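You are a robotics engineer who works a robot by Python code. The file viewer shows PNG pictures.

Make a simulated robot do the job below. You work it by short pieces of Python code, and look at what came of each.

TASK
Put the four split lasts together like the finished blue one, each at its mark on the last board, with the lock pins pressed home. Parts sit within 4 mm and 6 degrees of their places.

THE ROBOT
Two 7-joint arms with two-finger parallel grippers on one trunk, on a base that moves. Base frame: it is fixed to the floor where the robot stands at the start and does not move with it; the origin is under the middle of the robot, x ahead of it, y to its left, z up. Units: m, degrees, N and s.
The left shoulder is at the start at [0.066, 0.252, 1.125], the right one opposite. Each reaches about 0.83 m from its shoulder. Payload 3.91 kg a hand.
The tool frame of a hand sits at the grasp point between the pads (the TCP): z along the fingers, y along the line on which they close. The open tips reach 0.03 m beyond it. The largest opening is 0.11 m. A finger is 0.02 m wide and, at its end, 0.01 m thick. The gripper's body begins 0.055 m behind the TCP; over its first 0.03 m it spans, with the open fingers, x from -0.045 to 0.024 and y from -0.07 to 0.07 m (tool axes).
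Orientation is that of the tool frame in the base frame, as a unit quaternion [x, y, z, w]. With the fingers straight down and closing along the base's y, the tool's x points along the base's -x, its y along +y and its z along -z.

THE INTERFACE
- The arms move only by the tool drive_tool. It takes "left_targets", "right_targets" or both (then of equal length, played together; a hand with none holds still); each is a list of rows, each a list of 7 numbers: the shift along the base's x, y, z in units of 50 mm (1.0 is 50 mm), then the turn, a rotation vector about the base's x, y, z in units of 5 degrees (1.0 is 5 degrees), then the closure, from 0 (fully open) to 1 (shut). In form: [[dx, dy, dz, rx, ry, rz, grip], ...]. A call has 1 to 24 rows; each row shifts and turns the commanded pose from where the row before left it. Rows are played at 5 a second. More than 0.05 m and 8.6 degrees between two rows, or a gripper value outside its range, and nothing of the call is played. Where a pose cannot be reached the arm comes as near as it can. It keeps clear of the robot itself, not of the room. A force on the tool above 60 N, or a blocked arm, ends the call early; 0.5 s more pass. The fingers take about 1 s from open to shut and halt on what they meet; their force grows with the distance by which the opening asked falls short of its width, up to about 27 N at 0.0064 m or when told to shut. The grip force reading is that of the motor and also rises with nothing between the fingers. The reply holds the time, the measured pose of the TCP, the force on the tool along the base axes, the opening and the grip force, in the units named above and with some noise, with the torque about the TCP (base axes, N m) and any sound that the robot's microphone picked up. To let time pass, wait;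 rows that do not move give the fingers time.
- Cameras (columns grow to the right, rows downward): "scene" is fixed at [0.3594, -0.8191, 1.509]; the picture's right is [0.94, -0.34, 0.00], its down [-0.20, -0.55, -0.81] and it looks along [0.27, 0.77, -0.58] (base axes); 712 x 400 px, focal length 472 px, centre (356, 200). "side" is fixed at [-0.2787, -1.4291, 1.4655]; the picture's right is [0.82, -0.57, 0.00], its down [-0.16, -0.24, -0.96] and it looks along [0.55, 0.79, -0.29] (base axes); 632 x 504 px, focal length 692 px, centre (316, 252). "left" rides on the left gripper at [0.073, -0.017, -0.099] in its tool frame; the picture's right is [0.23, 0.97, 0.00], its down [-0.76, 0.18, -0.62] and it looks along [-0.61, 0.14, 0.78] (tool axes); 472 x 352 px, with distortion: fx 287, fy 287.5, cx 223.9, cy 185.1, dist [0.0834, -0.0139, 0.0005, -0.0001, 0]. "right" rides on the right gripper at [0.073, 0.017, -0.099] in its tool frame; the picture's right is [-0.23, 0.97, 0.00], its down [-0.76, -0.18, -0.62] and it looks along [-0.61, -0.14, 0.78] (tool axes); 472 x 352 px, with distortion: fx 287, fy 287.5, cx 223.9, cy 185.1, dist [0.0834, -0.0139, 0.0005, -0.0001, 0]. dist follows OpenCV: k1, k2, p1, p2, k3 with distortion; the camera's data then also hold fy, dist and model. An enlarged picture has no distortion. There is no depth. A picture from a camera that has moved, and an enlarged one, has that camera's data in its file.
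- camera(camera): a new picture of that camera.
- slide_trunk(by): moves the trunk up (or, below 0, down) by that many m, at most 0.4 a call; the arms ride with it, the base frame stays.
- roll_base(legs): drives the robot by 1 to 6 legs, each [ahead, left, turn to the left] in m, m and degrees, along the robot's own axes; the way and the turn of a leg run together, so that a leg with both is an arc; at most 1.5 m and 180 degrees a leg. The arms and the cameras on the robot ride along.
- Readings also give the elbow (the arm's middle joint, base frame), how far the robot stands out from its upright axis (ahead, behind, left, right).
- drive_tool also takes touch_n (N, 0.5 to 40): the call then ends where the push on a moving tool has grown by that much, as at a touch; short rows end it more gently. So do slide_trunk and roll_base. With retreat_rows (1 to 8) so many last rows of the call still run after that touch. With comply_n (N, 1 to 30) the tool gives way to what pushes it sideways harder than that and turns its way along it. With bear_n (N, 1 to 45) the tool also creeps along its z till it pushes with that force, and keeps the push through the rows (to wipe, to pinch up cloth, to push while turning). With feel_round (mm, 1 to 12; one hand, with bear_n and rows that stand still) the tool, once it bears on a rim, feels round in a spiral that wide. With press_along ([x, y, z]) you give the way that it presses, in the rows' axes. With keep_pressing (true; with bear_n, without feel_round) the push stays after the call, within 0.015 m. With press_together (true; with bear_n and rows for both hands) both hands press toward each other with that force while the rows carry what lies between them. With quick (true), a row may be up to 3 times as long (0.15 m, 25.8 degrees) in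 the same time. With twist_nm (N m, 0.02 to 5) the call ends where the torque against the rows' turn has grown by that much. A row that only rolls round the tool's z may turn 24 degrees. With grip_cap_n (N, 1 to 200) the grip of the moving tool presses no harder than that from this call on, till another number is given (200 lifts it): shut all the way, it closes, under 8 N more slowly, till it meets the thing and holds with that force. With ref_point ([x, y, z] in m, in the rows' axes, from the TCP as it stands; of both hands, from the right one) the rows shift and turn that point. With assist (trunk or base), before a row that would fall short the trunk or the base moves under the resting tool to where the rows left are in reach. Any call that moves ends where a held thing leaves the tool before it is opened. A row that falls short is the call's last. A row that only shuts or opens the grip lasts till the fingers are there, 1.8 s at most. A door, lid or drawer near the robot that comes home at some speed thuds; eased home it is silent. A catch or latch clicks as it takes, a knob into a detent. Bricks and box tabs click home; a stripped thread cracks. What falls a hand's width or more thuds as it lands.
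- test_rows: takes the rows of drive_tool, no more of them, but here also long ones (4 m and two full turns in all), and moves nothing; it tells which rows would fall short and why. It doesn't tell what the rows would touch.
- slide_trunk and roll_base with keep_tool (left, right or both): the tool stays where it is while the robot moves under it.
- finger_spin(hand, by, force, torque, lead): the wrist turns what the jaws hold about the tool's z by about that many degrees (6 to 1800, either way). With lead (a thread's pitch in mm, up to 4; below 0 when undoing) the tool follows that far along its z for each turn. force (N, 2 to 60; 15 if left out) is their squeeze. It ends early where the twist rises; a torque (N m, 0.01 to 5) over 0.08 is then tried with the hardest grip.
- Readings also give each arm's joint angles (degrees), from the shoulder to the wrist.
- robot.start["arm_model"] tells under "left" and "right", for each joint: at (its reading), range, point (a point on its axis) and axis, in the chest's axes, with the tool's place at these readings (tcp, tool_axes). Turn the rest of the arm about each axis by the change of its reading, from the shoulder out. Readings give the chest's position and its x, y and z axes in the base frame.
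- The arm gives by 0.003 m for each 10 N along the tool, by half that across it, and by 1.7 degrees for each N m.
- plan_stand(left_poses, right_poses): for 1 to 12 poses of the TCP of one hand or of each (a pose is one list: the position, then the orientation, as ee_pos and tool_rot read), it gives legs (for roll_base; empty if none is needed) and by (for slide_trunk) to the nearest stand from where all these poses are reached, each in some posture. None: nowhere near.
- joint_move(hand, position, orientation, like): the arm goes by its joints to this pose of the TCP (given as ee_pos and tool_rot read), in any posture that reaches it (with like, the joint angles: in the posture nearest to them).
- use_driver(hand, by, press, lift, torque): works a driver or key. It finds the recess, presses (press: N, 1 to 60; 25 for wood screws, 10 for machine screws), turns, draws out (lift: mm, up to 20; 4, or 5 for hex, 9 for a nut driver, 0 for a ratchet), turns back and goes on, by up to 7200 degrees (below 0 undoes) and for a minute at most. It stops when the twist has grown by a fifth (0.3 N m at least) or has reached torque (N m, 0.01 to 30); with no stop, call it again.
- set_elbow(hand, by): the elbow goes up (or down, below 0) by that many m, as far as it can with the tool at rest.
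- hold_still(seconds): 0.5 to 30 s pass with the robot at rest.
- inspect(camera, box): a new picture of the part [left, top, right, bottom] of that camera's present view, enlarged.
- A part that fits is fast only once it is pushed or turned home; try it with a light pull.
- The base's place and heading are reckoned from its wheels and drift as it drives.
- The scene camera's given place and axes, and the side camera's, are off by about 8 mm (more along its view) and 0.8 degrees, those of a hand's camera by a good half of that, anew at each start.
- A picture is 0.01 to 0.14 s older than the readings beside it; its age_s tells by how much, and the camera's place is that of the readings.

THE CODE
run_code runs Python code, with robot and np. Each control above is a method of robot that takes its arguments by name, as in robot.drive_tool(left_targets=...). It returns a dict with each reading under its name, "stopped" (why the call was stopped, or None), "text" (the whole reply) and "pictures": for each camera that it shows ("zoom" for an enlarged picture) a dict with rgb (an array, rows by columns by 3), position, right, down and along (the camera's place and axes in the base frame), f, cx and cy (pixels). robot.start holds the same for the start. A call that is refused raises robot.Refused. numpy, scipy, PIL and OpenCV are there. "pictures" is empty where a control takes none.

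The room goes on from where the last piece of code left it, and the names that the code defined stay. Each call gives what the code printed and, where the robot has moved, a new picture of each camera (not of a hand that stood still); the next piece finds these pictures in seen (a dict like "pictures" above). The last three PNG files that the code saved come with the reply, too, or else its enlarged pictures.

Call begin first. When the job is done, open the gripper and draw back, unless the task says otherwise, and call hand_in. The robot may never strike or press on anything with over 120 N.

Request:
begin()

```text
The code runs in /workdir/runs/start0.
time_s: 0.0
left_ee_pos: [0.4172, 0.1119, 1.1923]
left_tool_rot: [-0.001, 1.0, 0.0, 0.001]
left_contact_force: [0.4, -0.6, -0.4]
left_torque: [-0.01, 0.01, 0.02]
left_gripper_width: 0.1101
left_gripper_force: 0.0
left_joint angles: [137.7, 27.1, -68.6, 100.2, -65.0, 115.2, -97.8]
left_elbow: [0.3501, 0.378, 1.2415]
right_ee_pos: [0.2842, -0.1104, 1.172]
right_tool_rot: [0.012, 1.0, 0.004, -0.008]
right_contact_force: [0.7, 0.1, -0.9]
right_torque: [0.0, 0.01, 0.01]
right_gripper_width: 0.1101
right_gripper_force: 0.1
right_joint angles: [133.9, 26.6, -56.3, 124.2, 128.3, -112.0, 111.5]
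right_elbow: [0.3568, -0.377, 1.2263]
trunk travel left (down, up): [-0.389, 0.125]
robot x, y, heading: [-0.0021, -0.0001, 0.0]
stands out: [0.465, 0.295, 0.451, 0.453]
chest position: [0.0494, 0.0009, 1.1347]
chest axes: [[0.8845, 0.0, -0.4666], [0.0, 1.0, 0.0], [0.4666, 0.0, 0.8845]]
at 0 s; pictures: scene, right, left, side
```

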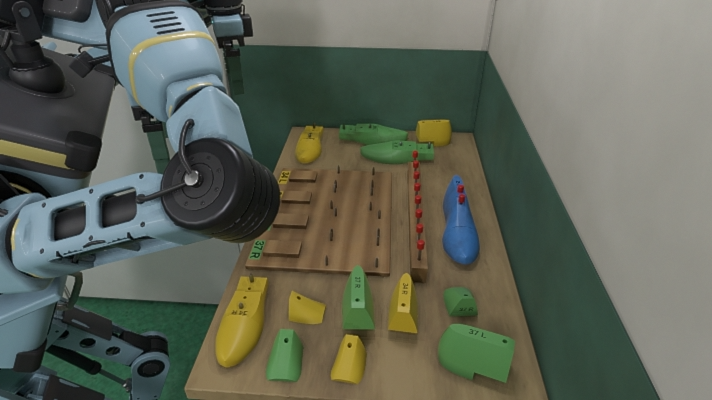

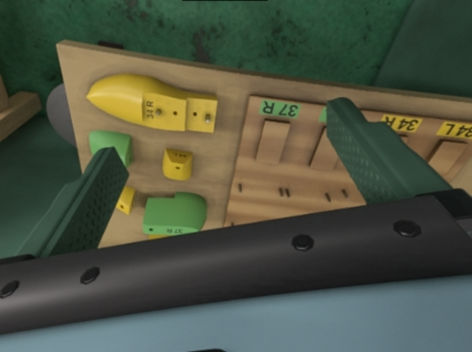

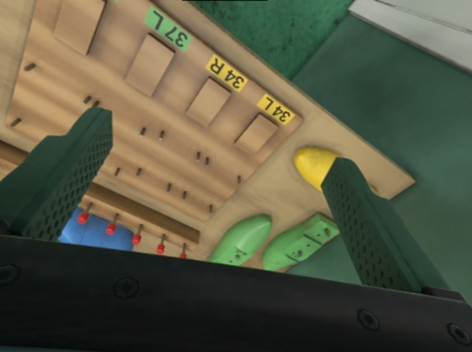

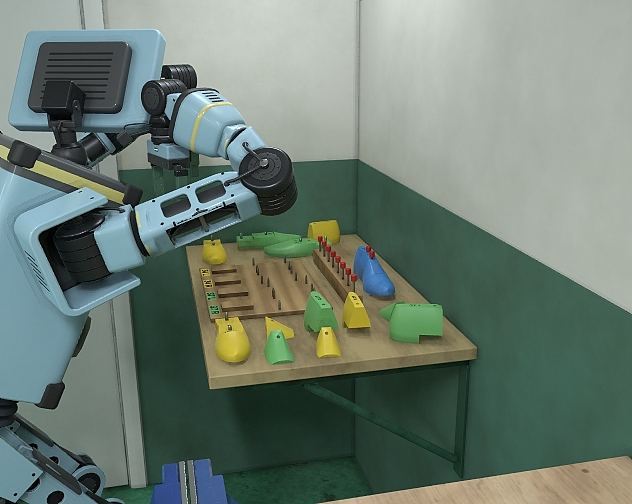

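```python
from PIL import Image
import time
print(robot.start.keys())
print(robot.start['arm_model'])
def save(rgb,name): Image.fromarray(np.asarray(rgb).astype(np.uint8)).save(name)
for i,b in enumerate([[180,250,360,400],[340,250,540,400],[380,130,520,290]]):
    r=robot.inspect(camera='scene',box=b)
    p=r['pictures']['zoom']
    print(p['rgb'].shape,{k:v for k,v in p.items() if k!='rgb'})
    save(p['rgb'],f'z{i}.png')
```

```text
dict_keys(['stopped', 'text', 'time_s', 'left_ee_pos', 'left_tool_rot', 'left_contact_force', 'left_torque', 'left_gripper_width', 'left_gripper_force', 'left_joint angles', 'left_elbow', 'right_ee_pos', 'right_tool_rot', 'right_contact_force', 'right_torque', 'right_gripper_width', 'right_gripper_force', 'right_joint angles', 'right_elbow', 'trunk travel left (down, up)', 'robot x, y, heading', 'stands out', 'chest position', 'chest axes', 'pictures', 'arm_model'])
{'left': {'at': [137.72, 27.07, -68.65, 100.18, -65.0, 115.16, -97.75], 'range': [[-66.0, 170.0], [-23.0, 147.0], [-147.0, 147.0], [2.0, 144.0], [-164.0, 164.0], [-115.0, 115.0], [-172.0, 172.0]], 'point': [[0.02, 0.182, 0.0], [0.02, 0.252, 0.0], [0.0798, 0.2974, 0.0658], [0.2199, 0.3786, 0.236], [0.2288, 0.2994, 0.301], [0.2099, 0.1121, 0.3915], [0.2357, 0.1121, 0.3429]], 'axis': [[0.0, -1.0, 0.0], [-0.7398, 0.0, 0.6728], [-0.5991, -0.455, -0.6588], [0.8005, -0.3242, -0.5041], [0.0903, 0.8967, -0.4333], [0.8753, 0.1361, 0.4641], [-0.4684, -0.0001, 0.8835]], 'slides': [False, False, False, False, False, False, False], 'tcp': [0.2989, 0.1121, 0.2237], 'tool_axes': [[-0.8835, -0.0012, -0.4684], [-0.0011, 1.0, -0.0005], [0.4684, 0.0001, -0.8835]]}, 'right': {'at': [133.89, 26.63, -56.29, 124.18, 128.29, -111.99, 111.54], 'range': [[-66.0, 170.0], [-23.0, 147.0], [-147.0, 147.0],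 [2.0, 144.0], [-164.0, 164.0], [-115.0, 115.0], [-172.0, 172.0]], 'point': [[0.02, -0.182, 0.0], [0.02, -0.252, 0.0], [0.0843, -0.2968, 0.0619], [0.2309, -0.3789, 0.226], [0.1999, -0.2923, 0.2718], [0.1043, -0.1111, 0.3129], [0.1292, -0.1106, 0.2639]], 'axis': [[0.0, -1.0, 0.0], [0.6933, 0.0, -0.7206], [0.6442, -0.4483, 0.6197], [-0.756, -0.4961, 0.427], [-0.4579, 0.867, 0.1966], [0.8356, 0.3442, 0.4282], [0.4529, 0.0096, -0.8915]], 'slides': [False, False, False, False, False, False, False], 'tcp': [0.1903, -0.1093, 0.1435], 'tool_axes': [[-0.8914, 0.0245, -0.4526], [0.0175, 0.9997, 0.0196], [0.4529, 0.0096, -0.8915]]}}
(400, 712, 3) {'position': array([ 0.3594, -0.8191,  1.509 ]), 'right': array([ 0.9421, -0.3354,  0.    ]), 'down': array([-0.1952, -0.5481, -0.8133]), 'along': array([ 0.2728,  0.7662, -0.5818]), 'f': 1258.2, 'cx': 585.3, 'cy': -133.3, 'age_s': 0.029}
(400, 712, 3) {'position': array([ 0.3594, -0.8191,  1.509 ]), 'right': array([ 0.9421, -0.3354,  0.    ]), 'down': array([-0.1952, -0.5481, -0.8133]), 'along': array([ 0.2728,  0.7662, -0.5818]), 'f': 1258.2, 'cx': 132.0, 'cy': -133.3, 'age_s': 0.029}
(400, 712, 3) {'position': array([ 0.3594, -0.8191,  1.509 ]), 'right': array([ 0.9421, -0.3354,  0.    ]), 'down': array([-0.1952, -0.5481, -0.8133]), 'along': array([ 0.2728,  0.7662, -0.5818]), 'f': 1179.6, 'cx': 121.0, 'cy': 175.0, 'age_s': 0.029}
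at 0 s; pictures: z0.png, z1.png, z2.png
```

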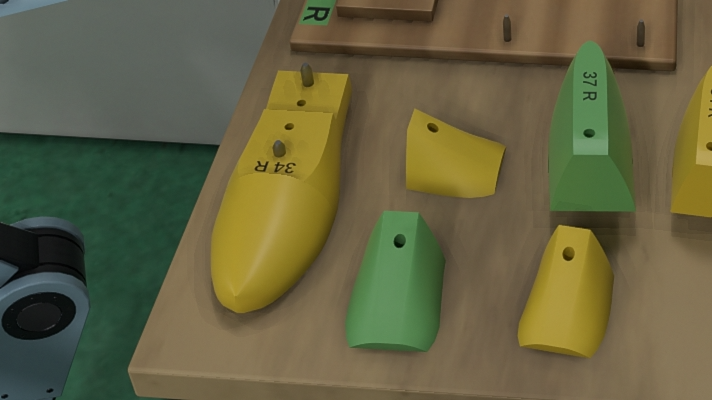

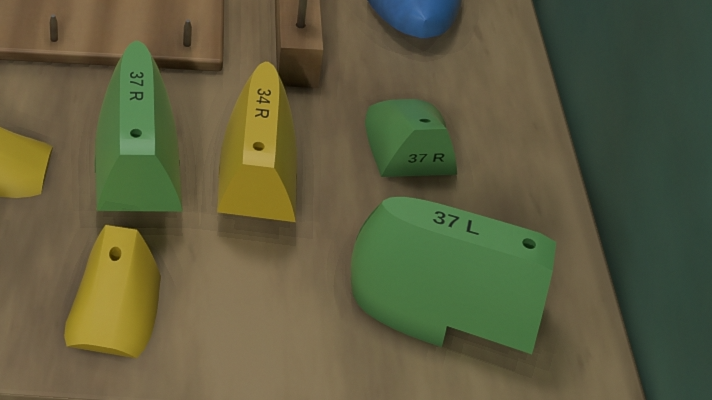

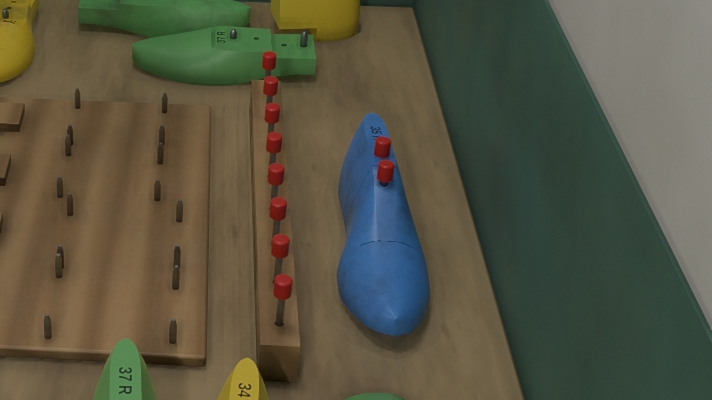

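```python
for i,(c,b) in enumerate([('scene',[280,105,470,185]),('side',[300,215,420,315]),('side',[200,280,460,390])]):
    r=robot.inspect(camera=c,box=b)
    p=r['pictures']['zoom']
    print(p['rgb'].shape,{k:v for k,v in p.items() if k!='rgb'})
    save(p['rgb'],f'z{i}.png')
```

```text
(400, 712, 3) {'position': array([ 0.3594, -0.8191,  1.509 ]), 'right': array([ 0.9421, -0.3354,  0.    ]), 'down': array([-0.1952, -0.5481, -0.8133]), 'along': array([ 0.2728,  0.7662, -0.5818]), 'f': 1768.1, 'cx': 284.8, 'cy': 406.1, 'age_s': 0.029}
(504, 632, 3) {'position': array([-0.2787, -1.4291,  1.4655]), 'right': array([ 0.8221, -0.5694,  0.    ]), 'down': array([-0.163 , -0.2354, -0.9581]), 'along': array([ 0.5456,  0.7876, -0.2863]), 'f': 3489.5, 'cx': 94.2, 'cy': 186.5, 'age_s': 0.024}
(504, 632, 3) {'position': array([-0.2787, -1.4291,  1.4655]), 'right': array([ 0.8221, -0.5694,  0.    ]), 'down': array([-0.163 , -0.2354, -0.9581]), 'along': array([ 0.5456,  0.7876, -0.2863]), 'f': 1683.0, 'cx': 282.0, 'cy': 50.2, 'age_s': 0.024}
at 0 s; pictures: z0.png, z1.png, z2.png
```

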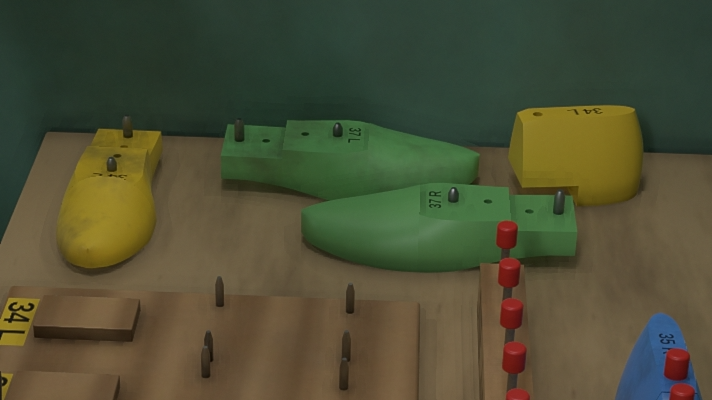

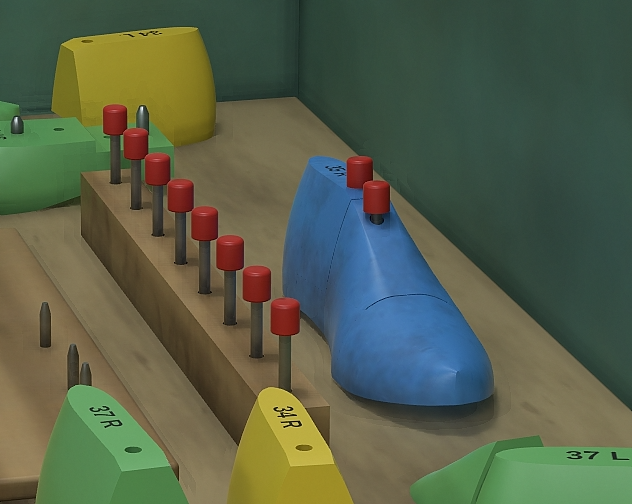

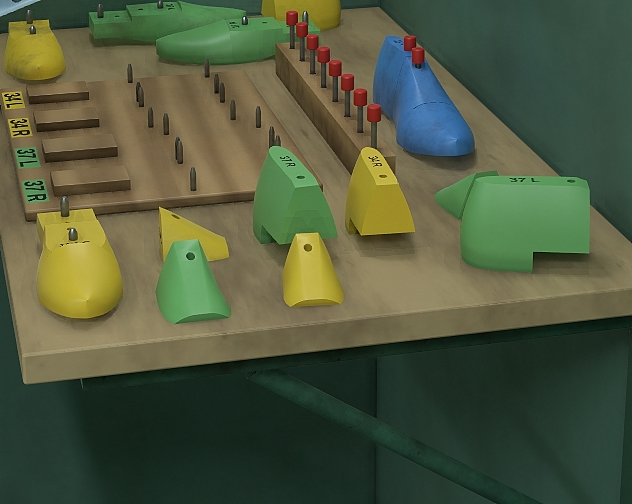

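```python
import cv2
from scipy.spatial.transform import Rotation as Rot
np.set_printoptions(precision=4,suppress=True,linewidth=150)
def ray(p,u,v):
    if 'dist' in p and p['dist'] is not None:
        K=np.array([[p['f'],0,p['cx']],[0,p.get('fy',p['f']),p['cy']],[0,0,1]])
        x,y=cv2.undistortPoints(np.array([[[u,v]]],float),K,np.array(p['dist'],float))[0,0]
    else:
        x=(u-p['cx'])/p['f']; y=(v-p['cy'])/p['f']
    d=np.array(p['along'])+x*np.array(p['right'])+y*np.array(p['down'])
    return np.array(p['position'],float),d/np.linalg.norm(d)
def onz(p,u,v,z):
    o,d=ray(p,u,v); return o+d*(z-o[2])/d[2]
def tri(obs):
    A=np.zeros((3,3));b=np.zeros(3);rs=[]
    for p,u,v in obs:
        o,d=ray(p,u,v);M=np.eye(3)-np.outer(d,d);A+=M;b+=M@o;rs.append((o,M))
    X=np.linalg.solve(A,b)
    return X,[round(1000*np.linalg.norm(M@(X-o)),2) for o,M in rs]
def proj(p,X):
    X=np.atleast_2d(X)-np.array(p['position'])
    z=X@np.array(p['along']);x=X@np.array(p['right'])/z;y=X@np.array(p['down'])/z
    if 'dist' in p and p['dist'] is not None:
        k1,k2,p1,p2,k3=p['dist'];r2=x*x+y*y;s=1+k1*r2+k2*r2*r2+k3*r2**3
        x,y=x*s+2*p1*x*y+p2*(r2+2*x*x),y*s+p1*(r2+2*y*y)+2*p2*x*y
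    return np.stack([p['cx']+p['f']*x,p['cy']+p.get('fy',p['f'])*y],1)
P0=robot.start['pictures']
for k,p in P0.items(): print(k,{a:b for a,b in p.items() if a!='rgb'})
S,D=P0['scene'],P0['side']
for n,a,b in [('corner',(185,387),(208,374)),('far right',(473,133),(356,235)),('pin front',(420.5,243),(354,277)),('pin back',(415,153),(320.5,238)),('blue pin',(462,198),(371,252)),('board',(246,266),(209,319)),('far left',(293,127),(186,246))]:
    print(n,tri([(S,*a),(D,*b)]))
```

```text
scene {'position': array([ 0.3594, -0.8191,  1.509 ]), 'right': array([ 0.9421, -0.3354,  0.    ]), 'down': array([-0.1952, -0.5481, -0.8133]), 'along': array([ 0.2728,  0.7662, -0.5818]), 'f': 471.8, 'cx': 356.0, 'cy': 200.0, 'age_s': 0.029}
right {'position': array([ 0.2104, -0.0923,  1.2723]), 'right': array([0.251 , 0.9679, 0.0044]), 'down': array([ 0.7667, -0.2017,  0.6095]), 'along': array([ 0.5908, -0.1497, -0.7928]), 'f': 287.0, 'cx': 223.9, 'cy': 185.1, 'fy': 287.5, 'dist': array([ 0.0834, -0.0139,  0.0005, -0.0001,  0.    ]), 'model': 'radial', 'age_s': 0.046}
left {'position': array([0.3447, 0.0964, 1.2918]), 'right': array([-0.2274,  0.9738,  0.0004]), 'down': array([0.7601, 0.1772, 0.6251]), 'along': array([ 0.6086,  0.1425, -0.7805]), 'f': 287.0, 'cx': 223.9, 'cy': 185.1, 'fy': 287.5, 'dist': array([ 0.0834, -0.0139,  0.0005, -0.0001,  0.    ]), 'model': 'radial', 'age_s': 0.036}
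side {'position': array([-0.2787, -1.4291,  1.4655]), 'right': array([ 0.8221, -0.5694,  0.    ]), 'down': array([-0.163 , -0.2354, -0.9581]), 'along': array([ 0.5456,  0.7876, -0.2863]), 'f': 692.4, 'cx': 316.0, 'cy': 252.0, 'age_s': 0.024}
corner (array([ 0.2459, -0.3224,  0.8533]), [np.float64(10.68), np.float64(10.68)])
far right (array([1.0748, 0.249 , 0.8726]), [np.float64(29.11), np.float64(29.11)])
pin front (array([ 0.6845, -0.2217,  0.9388]), [np.float64(15.63), np.float64(15.63)])
pin back (array([0.8226, 0.1029, 0.9336]), [np.float64(22.11), np.float64(22.11)])
blue pin (array([ 0.8093, -0.14  ,  0.9586]), [np.float64(21.5), np.float64(21.5)])
board (array([ 0.3748, -0.074 ,  0.8505]), [np.float64(15.52), np.float64(15.52)])
far left (array([0.6182, 0.5741, 0.8233]), [np.float64(25.51), np.float64(25.51)])
at 0 s; pictures: none, as the robot has not moved
```

```python
import os
print(os.cpu_count())
ST={}
def upd(r):
    for k,v in r.items():
        if k not in('pictures','text'): ST[k]=v
    return r
upd(robot.start)
L=[];
for i in range(5):
    r=upd(robot.hold_still(seconds=0.5))
    print(r['left_ee_pos'],r['left_tool_rot'],r['right_ee_pos'],r['right_tool_rot'],r['left_contact_force'])
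print(r['text'])
r=robot.camera(camera='left'); print(r.keys()); print(r['text']); print({a:b for a,b in r['pictures']['left'].items() if a!='rgb'})
r=robot.inspect(camera='left',box=[100,0,336,176]); print(r.keys()); print(r['text']); print({a:b for a,b in r['pictures']['zoom'].items() if a!='rgb'})
```

```text
2
[0.4171, 0.1119, 1.1923] [-0.001, 1.0, 0.0, 0.001] [0.2843, -0.1104, 1.172] [0.012, 1.0, 0.004, -0.008] [0.1, 0.3, 0.7]
[0.4172, 0.112, 1.1923] [-0.001, 1.0, 0.0, 0.001] [0.2842, -0.1104, 1.172] [0.012, 1.0, 0.004, -0.008] [-0.4, 1.2, 1.0]
[0.4172, 0.1119, 1.1923] [-0.001, 1.0, 0.0, 0.001] [0.2842, -0.1104, 1.172] [0.012, 1.0, 0.004, -0.008] [0.1, 0.2, 0.1]
[0.4171, 0.1119, 1.1923] [-0.001, 1.0, 0.0, 0.001] [0.2842, -0.1104, 1.172] [0.012, 1.0, 0.004, -0.008] [0.2, -0.1, 0.5]
[0.4171, 0.1119, 1.1923] [-0.001, 1.0, 0.0, 0.001] [0.2842, -0.1104, 1.172] [0.012, 1.0, 0.004, -0.008] [0.6, 0.8, 0.2]
time_s: 2.5
left_ee_pos: [0.4171, 0.1119, 1.1923]
left_tool_rot: [-0.001, 1.0, 0.0, 0.001]
left_contact_force: [0.6, 0.8, 0.2]
left_mean force: [0.0, -0.25, 0.03]
left_torque: [-0.02, 0.01, 0.0]
left_gripper_width: 0.1101
left_gripper_force: 0.0
left_joint angles: [137.7, 27.1, -68.6, 100.2, -65.0, 115.2, -97.8]
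left_elbow: [0.3501, 0.378, 1.2415]
right_ee_pos: [0.2842, -0.1104, 1.172]
right_tool_rot: [0.012, 1.0, 0.004, -0.008]
right_contact_force: [-0.4, 0.2, -0.4]
right_mean force: [-0.26, 0.31, 0.06]
right_torque: [-0.02, -0.01, 0.0]
right_gripper_width: 0.1101
right_gripper_force: 0.1
right_joint angles: [133.9, 26.6, -56.3, 124.2, 128.3, -112.0, 111.5]
right_elbow: [0.3568, -0.377, 1.2263]
trunk travel left (down, up): [-0.389, 0.125]
robot x, y, heading: [-0.0021, -0.0001, 0.0]
stands out: [0.465, 0.295, 0.451, 0.453]
chest position: [0.0494, 0.0009, 1.1347]
chest axes: [[0.8845, 0.0, -0.4666], [0.0, 1.0, 0.0], [0.4666, 0.0, 0.8845]]
dict_keys(['stopped', 'text', 'taken', 'pictures'])
taken
{'position': array([0.3447, 0.0964, 1.2918]), 'right': array([-0.2273,  0.9738,  0.0004]), 'down': array([0.7601, 0.1772, 0.6251]), 'along': array([ 0.6087,  0.1424, -0.7805]), 'f': 287.0, 'cx': 223.9, 'cy': 185.1, 'fy': 287.5, 'dist': array([ 0.0834, -0.0139,  0.0005, -0.0001,  0.    ]), 'model': 'radial', 'age_s': 0.049}
dict_keys(['stopped', 'text', '2.03 times; it has an f, cx and cy of its own', 'pictures'])
2.03 times; it has an f, cx and cy of its own
{'position': array([0.3447, 0.0964, 1.2918]), 'right': array([-0.2273,  0.9738,  0.0004]), 'down': array([0.7601, 0.1772, 0.6251]), 'along': array([ 0.6087,  0.1424, -0.7805]), 'f': 581.5, 'cx': 247.4, 'cy': 363.1, 'age_s': 0.049}
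at 3 s; pictures: scene, side, 014_zoom.png
```

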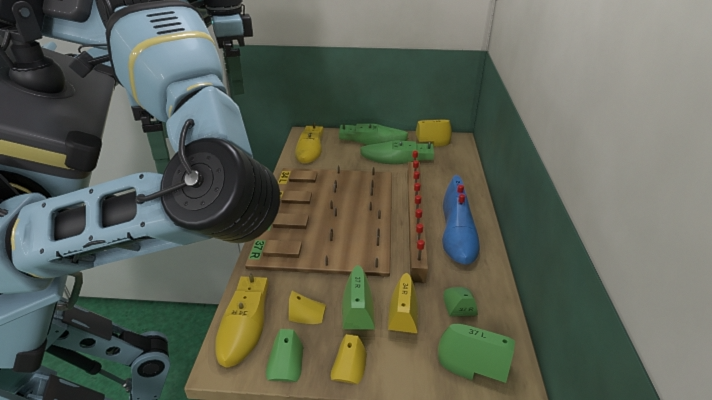

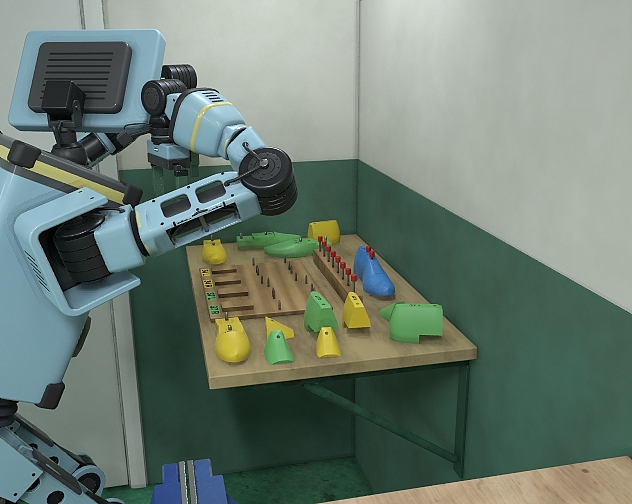

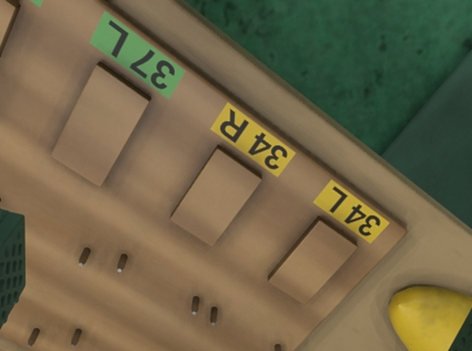

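```python
import pickle
def hires(cam,n=2,box=None):
    """mosaic of enlarged pictures -> single pinhole picture"""
    W,H={'left':(472,352),'right':(472,352),'scene':(712,400),'side':(632,504)}[cam]
    if box is None: box=[0,0,W,H]
    tw,th=W/n,H/n
    nx=int(np.ceil((box[2]-box[0])/tw/0.93-0.08)); ny=int(np.ceil((box[3]-box[1])/th/0.93-0.08))
    xs=np.linspace(box[0],max(box[0],box[2]-tw),max(nx,1)); ys=np.linspace(box[1],max(box[1],box[3]-th),max(ny,1))
    T=[robot.inspect(camera=cam,box=[int(round(x)),int(round(y)),int(min(W,round(x+tw))),int(min(H,round(y+th)))])['pictures']['zoom'] for y in ys for x in xs]
    f=float(np.median([t['f'] for t in T]))
    x0=min(-t['cx']/t['f'] for t in T);x1=max((t['rgb'].shape[1]-t['cx'])/t['f'] for t in T)
    y0=min(-t['cy']/t['f'] for t in T);y1=max((t['rgb'].shape[0]-t['cy'])/t['f'] for t in T)
    w,h=int((x1-x0)*f),int((y1-y0)*f);cx,cy=-x0*f,-y0*f
    acc=np.zeros((h,w,3),np.float32);ws=np.zeros((h,w),np.float32)
    for t in T:
        s=f/t['f'];M=np.array([[s,0,cx-s*t['cx']+0.5*s-0.5],[0,s,cy-s*t['cy']+0.5*s-0.5]])
        hh,ww=t['rgb'].shape[:2]
        wt=np.minimum.outer(np.minimum(np.arange(hh)+1,hh-np.arange(hh)),np.minimum(np.arange(ww)+1,ww-np.arange(ww))).astype(np.float32)
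        wt=np.clip(wt-1,0,20)
        a=cv2.warpAffine(np.asarray(t['rgb'],np.float32),M,(w,h),flags=cv2.INTER_CUBIC,borderMode=cv2.BORDER_REPLICATE);b=cv2.warpAffine(wt,M,(w,h))
        acc+=a*b[...,None];ws+=b
    p={k:np.array(T[0][k],float) for k in('position','right','down','along')}
    p.update(f=f,cx=cx-0.5,cy=cy-0.5,rgb=np.clip(acc/np.maximum(ws,1e-6)[...,None],0,255).astype(np.uint8),cam=cam,base=list(ST['robot x, y, heading']))
    if cam in('left','right'): p['tcp']=np.array(ST[cam+'_ee_pos']);p['q']=np.array(ST[cam+'_tool_rot'])
    return p
def ortho(p,z,c,size,res=0.001,yaw=0):
    # picture: up = ahead(yaw), left = left
    a=np.array([np.cos(np.radians(yaw)),np.sin(np.radians(yaw)),0]);l=np.array([-a[1],a[0],0])
    w,h=int(size[0]/res),int(size[1]/res)
    U,V=np.meshgrid(np.arange(w),np.arange(h))
    X=np.array([c[0],c[1],z])-(U.ravel()[:,None]-w/2)*res*l-(V.ravel()[:,None]-h/2)*res*a
    uv=proj(p,X).astype(np.float32)
    uv[(X-p['position'])@p['along']<0.02]=-10
    return cv2.remap(np.asarray(p['rgb'],np.uint8),uv[:,0].reshape(h,w),uv[:,1].reshape(h,w),cv2.INTER_LINEAR)
t=time.time()
hl=hires('left',2,[0,0,472,280]);hr=hires('right',2,[0,0,472,280]);hs=hires('scene',3,[170,100,560,400])
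print(time.time()-t,hl['rgb'].shape)
save(hl['rgb'],'a.png');save(hr['rgb'],'b.png');save(ortho(hs,0.85,(0.68,0.0),(1.2,0.8),0.001,-22),'c.png')
```

```text
11.620078086853027 (551, 928, 3)
at 3 s; pictures: a.png, b.png, c.png
```

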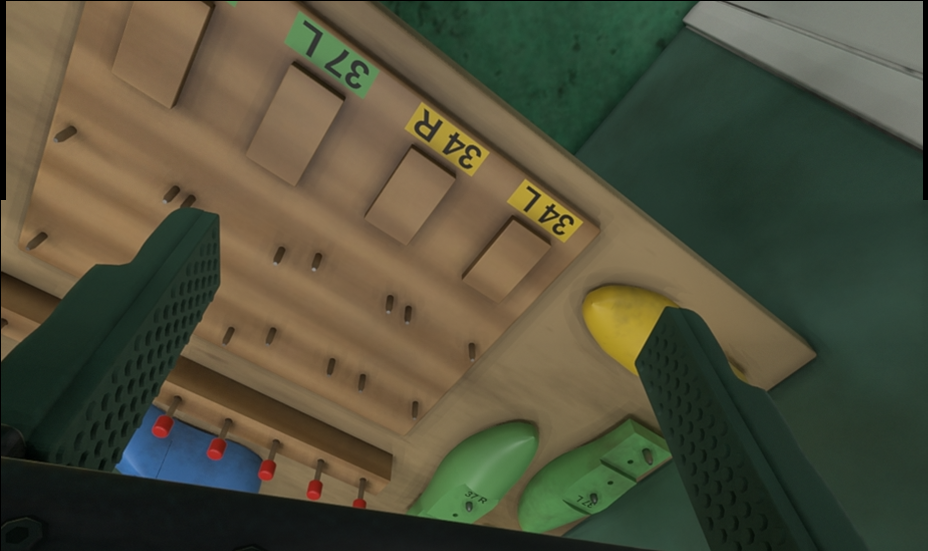

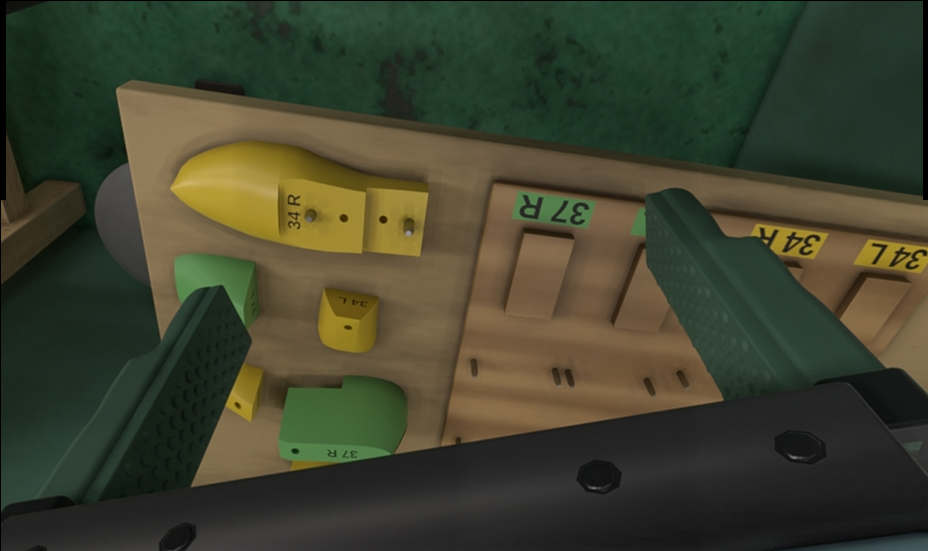

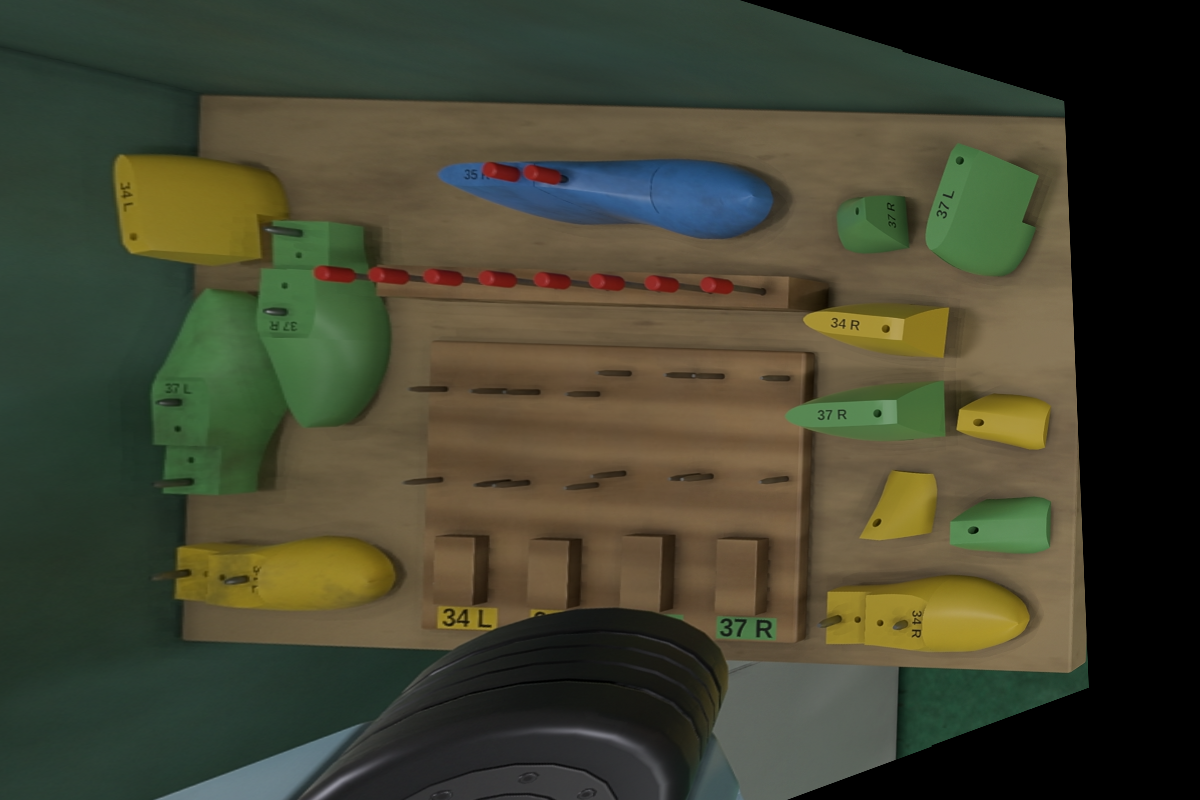

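```python
print(tri([(hl,513,216),(hr,867,271)]), tri([(hl,291,60),(hr,640,243)]), tri([(hl,299,13),(hr,640,208)]),tri([(hl,419,102),(hr,758,224)]),tri([(hl,523,180),(hr,868,240)]))
print(tri([(hl,276,263),(hr,652,394)]),tri([(hl,315,270),(hr,687,387)]))
for z in (0.84,0.85,0.86):
    A=onz(hl,816,354,z);B=onz(hr,117,92,z);print(z,A,B,np.linalg.norm(A-B),np.degrees(np.arctan2(*(A-B)[[1,0]]))-90)
print(onz(hl,686,25,0),onz(hl,575,158,0),onz(hr,805,0,0),onz(hr,735,165,0))
```

```text
(array([0.5367, 0.2037, 0.8314]), [np.float64(0.61), np.float64(0.61)]) (array([0.4564, 0.0137, 0.8391]), [np.float64(0.22), np.float64(0.22)]) (array([0.427 , 0.0162, 0.836 ]), [np.float64(0.63), np.float64(0.63)]) (array([0.4643, 0.1072, 0.8368]), [np.float64(0.75), np.float64(0.75)]) (array([0.5073, 0.2024, 0.8274]), [np.float64(1.75), np.float64(1.75)])
(array([0.6158, 0.0144, 0.8496]), [np.float64(0.32), np.float64(0.32)]) (array([0.6158, 0.0475, 0.8488]), [np.float64(0.08), np.float64(0.08)])
0.84 [0.6037 0.5379 0.84  ] [ 0.2481 -0.3315  0.84  ] 0.9393391148083479 -22.244974214841108
0.85 [0.598  0.5281 0.85  ] [ 0.2473 -0.326   0.85  ] 0.9233332575677955 -22.325362526747327
0.86 [0.5923 0.5183 0.86  ] [ 0.2464 -0.3205  0.86  ] 0.9073292820554322 -22.408586874312505
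[0.4255 0.6064 0.    ] [0.7186 0.4911 0.    ] [0.5045 0.5427 0.    ] [0.7953 0.4304 0.    ]
at 3 s; pictures: none, as the robot has not moved
```

```python
TH=-22.3
RT=Rot.from_euler('z',TH,degrees=True)
def W(a,l,z): return RT.apply([a,l,z])
def T(X): return RT.inv().apply(X)
RD=Rot.from_matrix(np.diag([-1.,1,-1]))
def down(yaw=0,pitch=0,roll=0):
    # yaw in table frame; pitch>0: fingers point forward (away from camera side); roll about the horizontal forward axis
    return RT*Rot.from_euler('z',yaw,degrees=True)*Rot.from_euler('y',-pitch,degrees=True)*Rot.from_euler('x',roll,degrees=True)*RD
GR={'left':0.0,'right':0.0}
def pose(h): return np.array(ST[h+'_ee_pos']),Rot.from_quat(ST[h+'_tool_rot'])
def mkrows(p0,R0,p1,R1,g,step=0.035,astep=7,n=None):
    dp=np.array(p1)-p0; dr=np.degrees((R1*R0.inv()).as_rotvec())
    if n is None: n=max(1,int(np.ceil(max(np.linalg.norm(dp)/step,np.linalg.norm(dr)/astep))))
    return [[*map(float,dp/n/0.05),*map(float,dr/n/5),float(g)] for i in range(n)]
def brief(h):
    p,R=pose(h);e=(RT.inv()*R*RD.inv()).as_euler('ZYX',degrees=True)
    return f"{h} T={T(p)} yaw,pitch,roll={e[0]:.2f},{-e[1]:.2f},{e[2]:.2f} w={ST[h+'_gripper_width']} gf={ST[h+'_gripper_force']} F={ST[h+'_contact_force']} tq={ST[h+'_torque']} elb={T(ST[h+'_elbow']).round(3)} q={ST[h+'_joint angles']}"
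KNOWN=None
def extra(r):
    std=('time_s','left_','right_','trunk travel','robot x','stands out','chest ')
    return [l for l in r['text'].split('\n') if not l.startswith(std)]
def drive(h,rows,**kw):
    for i in range(0,len(rows),24):
        r=upd(robot.drive_tool(**{h+'_targets':rows[i:i+24]},**kw))
        GR[h]=rows[i:i+24][-1][6]
        ex=extra(r)
        if r['stopped'] or ex: print('  >>',r['stopped'],ex)
        if r['stopped']: break
    return r
def test(h,p=None,R=None):
    p0,R0=pose(h)
    rows=mkrows(p0,R0,p0 if p is None else p,R0 if R is None else R,GR[h],n=1)
    return robot.test_rows(**{h+'_targets':rows})
def move(h,p=None,R=None,g=None,step=0.035,astep=7,v=True,**kw):
    p0,R0=pose(h)
    p=p0 if p is None else np.array(p); R=R0 if R is None else R
    r=drive(h,mkrows(p0,R0,p,R,GR[h] if g is None else g,step,astep),**kw)
    p1,R1=pose(h);e=np.linalg.norm(p1-p);ea=np.degrees((R1*R.inv()).magnitude())
    if v: print(brief(h),f'err={1000*e:.1f}mm {ea:.2f}deg')
    return r
R1=Rot.from_euler('y',30,degrees=True)*RD
r=test('right',np.array([0.30,-0.16,1.10]),R1);print(r['text'])
print(onz(hr,120,220,0),onz(hr,120,220,0.45),onz(hr,80,190,0.05),onz(hr,220,87,0.78))
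```

```text
every row is in reach
[ 0.5672 -0.9501  0.    ] [ 0.441  -0.6467  0.45  ] [ 0.4706 -0.9601  0.05  ] [ 0.2705 -0.2846  0.78  ]
at 3 s; pictures: scene, side
```

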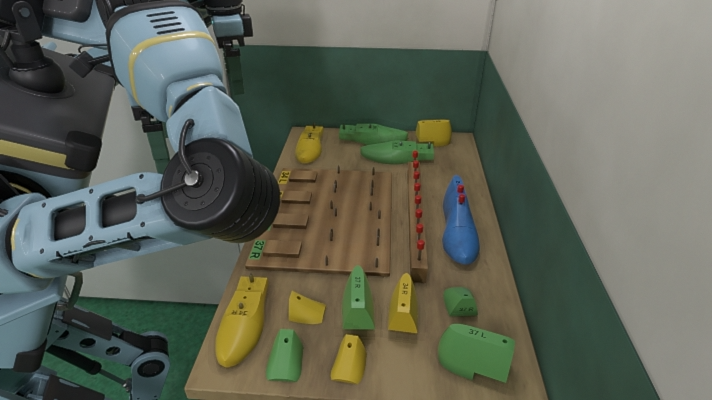

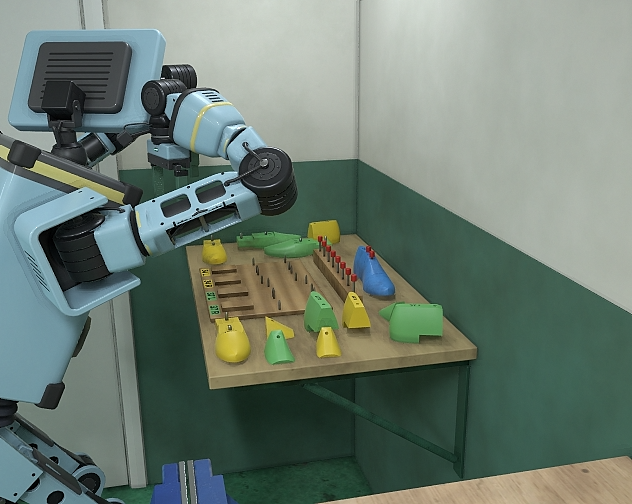

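```python
r=move('right',np.array([0.30,-0.16,1.06]),R1)
print(r['text'])
```

```text
>> None ["right joints allow a turn about the tool's z of: [110.0, -270.0]"]
right T=[ 0.3375 -0.0321  1.0593] yaw,pitch,roll=22.17,-30.02,-0.03 w=0.1101 gf=0.1 F=[-0.5, 1.0, 0.1] tq=[0.02, -0.01, -0.01] elb=[ 0.481 -0.291  1.15 ] q=[120.9, 41.5, -74.5, 123.5, 132.8, -104.6, 91.4] err=2.3mm 0.12deg
time_s: 4.1
left_ee_pos: [0.4169, 0.1122, 1.1924]
left_tool_rot: [-0.001, 1.0, 0.0, 0.001]
left_contact_force: [0.2, -0.5, 0.3]
left_torque: [0.03, -0.03, -0.01]
left_gripper_width: 0.1101
left_gripper_force: 0.0
left_joint angles: [137.7, 27.1, -68.6, 100.2, -65.0, 115.2, -97.7]
left_elbow: [0.3501, 0.378, 1.2415]
right_ee_pos: [0.3001, -0.1578, 1.0593]
right_tool_rot: [0.001, 0.966, 0.0, -0.259]
right_contact_force: [-0.5, 1.0, 0.1]
right_torque: [0.02, -0.01, -0.01]
right_gripper_width: 0.1101
right_gripper_force: 0.1
right_joint angles: [120.9, 41.5, -74.5, 123.5, 132.8, -104.6, 91.4]
right_elbow: [0.3343, -0.4521, 1.15]
right joints allow a turn about the tool's z of: [110.0, -270.0]
trunk travel left (down, up): [-0.389, 0.125]
robot x, y, heading: [-0.0021, -0.0001, 0.0]
stands out: [0.465, 0.295, 0.451, 0.521]
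chest position: [0.0492, 0.0011, 1.1348]
chest axes: [[0.8846, -0.0001, -0.4664], [0.0, 1.0, -0.0002], [0.4664, 0.0001, 0.8846]]
at 4 s; pictures: scene, right, side
```

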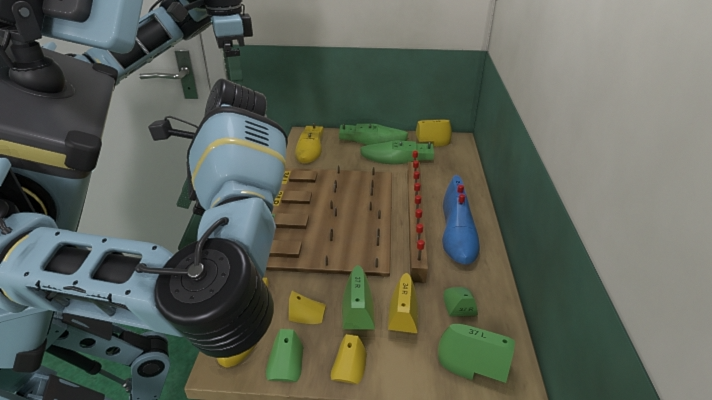

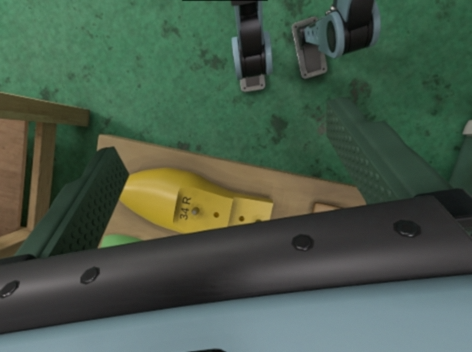

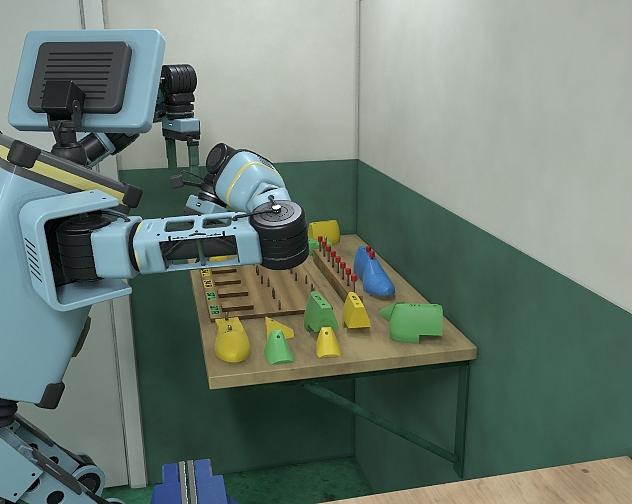

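```python
pr=seen['right']
print('feet',onz(pr,252,90,0.02),onz(pr,315,78,0.02))
print('knee',tri([(seen['scene'],168,370),(seen['side'],104,478)]))
print('chest low',tri([(seen['scene'],40,368),(seen['side'],62,400)]))
print('chest top',tri([(seen['scene'],98,165),(seen['side'],138,195)]))
o,d=ray(seen['scene'],140,76);o=T(o);d=T(d);print('handle',o+d*(0.69-o[1])/d[1])
o,d=ray(seen['scene'],185,76);o=T(o);d=T(d);print('handle',o+d*(0.74-o[1])/d[1])
r=move('right',np.array([0.33,-0.14,1.15]),RD)
```

```text
feet [ 0.0986 -0.1276  0.02  ] [0.1092 0.1055 0.02  ]
knee (array([0.1369, 0.0501, 0.4481]), [np.float64(17.46), np.float64(17.46)])
chest low (array([ 0.0057, -0.165 ,  0.8021]), [np.float64(7.71), np.float64(7.71)])
chest top (array([ 0.1986, -0.1458,  1.1712]), [np.float64(16.57), np.float64(16.57)])
handle [-0.0556  0.69    0.9975]
handle [0.058  0.74   0.9805]
  >> None ["right joints allow a turn about the tool's z of: [90.0, -270.0]"]
right T=[ 0.3584 -0.0048  1.1503] yaw,pitch,roll=22.19,-0.23,0.11 w=0.1101 gf=0.1 F=[-0.6, -0.5, 0.6] tq=[-0.02, -0.01, 0.01] elb=[ 0.455 -0.285  1.25 ] q=[143.3, 38.1, -73.9, 122.7, 125.1, -103.9, 92.1] err=0.5mm 0.28deg
at 6 s; pictures: scene, right, side
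```

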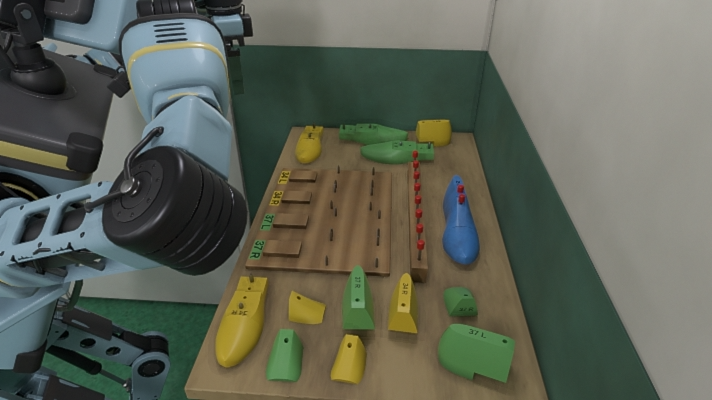

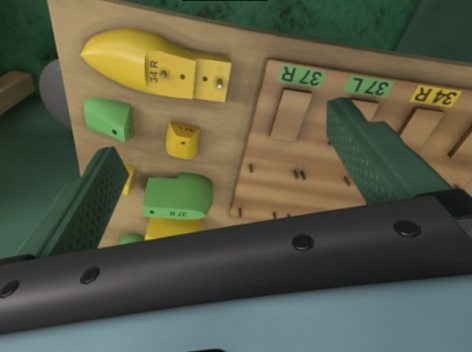

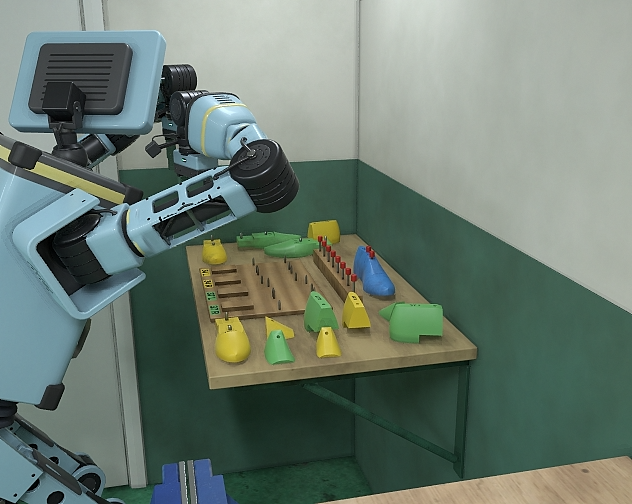

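```python
r=upd(robot.roll_base(legs=[[0,0,TH],[0.14,0.17,0]]))
print(r['stopped'],r['text'])
print(T([*ST['robot x, y, heading'][:2],0]))
print(brief('left'));print(brief('right'))
```

```text
None time_s: 8.9
left_ee_pos: [0.6179, 0.0498, 1.192]
left_tool_rot: [0.191, 0.982, 0.0, 0.001]
left_contact_force: [-0.2, 0.5, 0.6]
left_torque: [0.03, -0.04, -0.04]
left_gripper_width: 0.1101
left_gripper_force: 0.1
left_joint angles: [138.1, 26.9, -68.4, 99.9, -64.8, 115.4, -97.7]
left_elbow: [0.6578, 0.3169, 1.2388]
right_ee_pos: [0.442, -0.1504, 1.1505]
right_tool_rot: [0.193, 0.981, 0.003, -0.001]
right_contact_force: [0.0, 0.0, 1.0]
right_torque: [0.0, -0.03, 0.0]
right_gripper_width: 0.1101
right_gripper_force: 0.0
right_joint angles: [143.2, 38.2, -73.9, 122.8, 125.1, -103.9, 92.1]
right_elbow: [0.3195, -0.4169, 1.2489]
trunk travel left (down, up): [-0.387, 0.128]
robot x, y, heading: [0.1899, 0.1003, -22.4]
stands out: [0.464, 0.296, 0.449, 0.506]
chest position: [0.2354, 0.0839, 1.1326]
chest axes: [[0.8179, -0.3328, -0.4693], [0.3774, 0.9261, 0.0009], [0.4343, -0.1778, 0.8831]]
[0.1376 0.1649 0.    ]
left T=[0.5528 0.2805 1.192 ] yaw,pitch,roll=0.29,0.11,0.02 w=0.1101 gf=0.1 F=[-0.2, 0.5, 0.6] tq=[0.03, -0.04, -0.04] elb=[0.488 0.543 1.239] q=[138.1, 26.9, -68.4, 99.9, -64.8, 115.4, -97.7]
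right T=[0.466  0.0286 1.1505] yaw,pitch,roll=0.04,-0.18,0.32 w=0.1101 gf=0.0 F=[0.0, 0.0, 1.0] tq=[0.0, -0.03, 0.0] elb=[ 0.454 -0.264  1.249] q=[143.2, 38.2, -73.9, 122.8, 125.1, -103.9, 92.1]
at 9 s; pictures: scene, right, left, side
```

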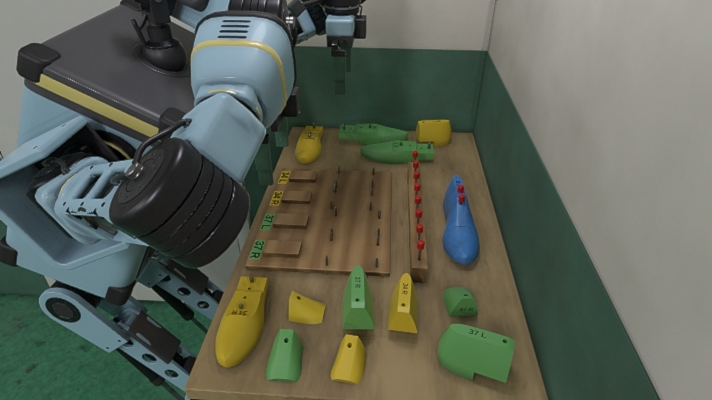

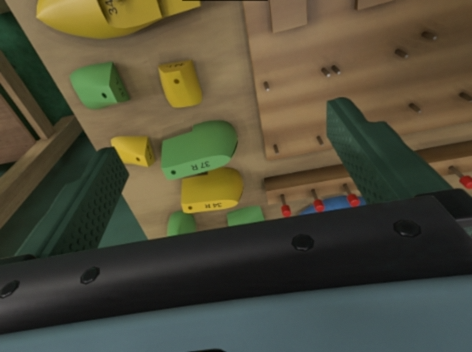

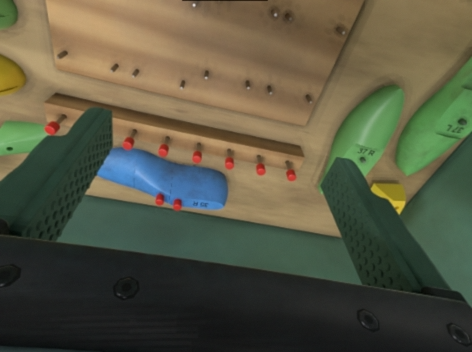

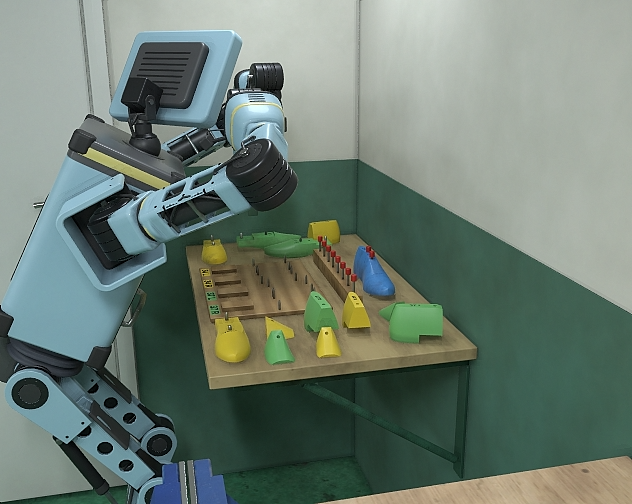

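```python
CAMP={'left':np.array([0.073,-0.017,-0.099]),'right':np.array([0.073,0.017,-0.099])}
CAMR={}
for h in('left','right'):
    p=seen[h];tp,R=pose(h)
    CAMR[h]=R.inv()*Rot.from_matrix(np.stack([p['right'],p['down'],p['along']],1))
    CAMP[h]=R.inv().apply(p['position']-tp);print(h,CAMP[h],CAMR[h].as_matrix())
def lookpose(h,tgt,R,dist,uv=(224,110)):
    d=np.array([(uv[0]-223.9)/287,(uv[1]-185.1)/287,1]);d/=np.linalg.norm(d)
    return W(*tgt)-dist*(R*CAMR[h]).apply(d)-R.apply(CAMP[h])
move('right',W(0.48,-0.08,1.12),down(0))
cands=[((0,-20,0),(0.45,0.27,.835),.38),((0,-25,0),(0.62,0.27,.835),.38),((-60,0,0),(0.45,0.25,.835),.33),((-90,0,0),(0.5,0.22,.835),.33),((-90,-15,0),(0.55,0.27,.835),.35),((60,0,0),(0.45,0.33,.835),.33),((90,0,0),(0.5,0.33,.835),.33),((90,0,0),(0.5,0.6,.835),.35),((70,0,0),(0.72,0.6,.835),.35),((30,0,0),(0.72,0.6,.835),.35),((0,10,0),(0.72,0.3,.835),.35),((150,0,0),(0.42,0.3,.835),.33),((-150,0,0),(0.42,0.3,.835),.33)]
for e,tg,d in cands:
    R=down(*e);p=lookpose('left',tg,R,d)
    print(e,tg,T(p).round(3),test('left',p,R)['text'][:200])
```

```text
left [ 0.071  -0.0169 -0.0987] [[ 0.2253 -0.7621 -0.607 ]
 [ 0.9743  0.176   0.1406]
 [-0.0003 -0.623   0.7822]]
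right [ 0.0745  0.0155 -0.0986] [[-0.2278 -0.7612 -0.6072]
 [ 0.9737 -0.1772 -0.1432]
 [ 0.0014 -0.6238  0.7815]]
  >> None ["right joints allow a turn about the tool's z of: [100.0, -250.0]"]
right T=[ 0.4804 -0.0787  1.1187] yaw,pitch,roll=0.29,-0.22,-0.04 w=0.1101 gf=0.0 F=[-0.5, 0.3, 0.4] tq=[-0.01, 0.03, -0.01] elb=[ 0.385 -0.353  1.206] q=[140.3, 58.6, -76.3, 128.3, 120.6, -107.4, 75.9] err=1.9mm 0.37deg
(0, -20, 0) (0.45, 0.27, 0.835) [0.461 0.252 1.096] every row is in reach
(0, -25, 0) (0.62, 0.27, 0.835) [0.654 0.252 1.094] every row is in reach
(-60, 0, 0) (0.45, 0.25, 0.835) [0.409 0.294 1.038] every row is in reach
(-90, 0, 0) (0.5, 0.22, 0.835) [0.487 0.279 1.038] every row is in reach
(-90, -15, 0) (0.55, 0.27, 0.835) [0.535 0.277 1.066] left hand would fall short: row 1 (row 1: joint 6, 7 at its end (1 is at the shoulder); short by 0.009 m and 7.0 degrees; another posture of the arm reaches the last pose; with assist the robot looks 
(60, 0, 0) (0.45, 0.33, 0.835) [0.432 0.272 1.038] every row is in reach
(90, 0, 0) (0.5, 0.33, 0.835) [0.513 0.271 1.038] every row is in reach
(90, 0, 0) (0.5, 0.6, 0.835) [0.515 0.533 1.056] every row is in reach
(70, 0, 0) (0.72, 0.6, 0.835) [0.711 0.532 1.056] every row is in reach
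(30, 0, 0) (0.72, 0.6, 0.835) [0.67  0.553 1.056] every row is in reach
(0, 10, 0) (0.72, 0.3, 0.835) [0.616 0.285 1.041] every row is in reach
(150, 0, 0) (0.42, 0.3, 0.835) [0.478 0.282 1.038] every row is in reach
(-150, 0, 0) (0.42, 0.3, 0.835) [0.464 0.341 1.038] left hand would fall short: row 1 (row 1: joint 6, 7 at its end (1 is at the shoulder); short by 0.08 m and 64.0 degrees; another posture of the arm reaches the last pose; with assist the robot looks
at 10 s; pictures: scene, right, side
```

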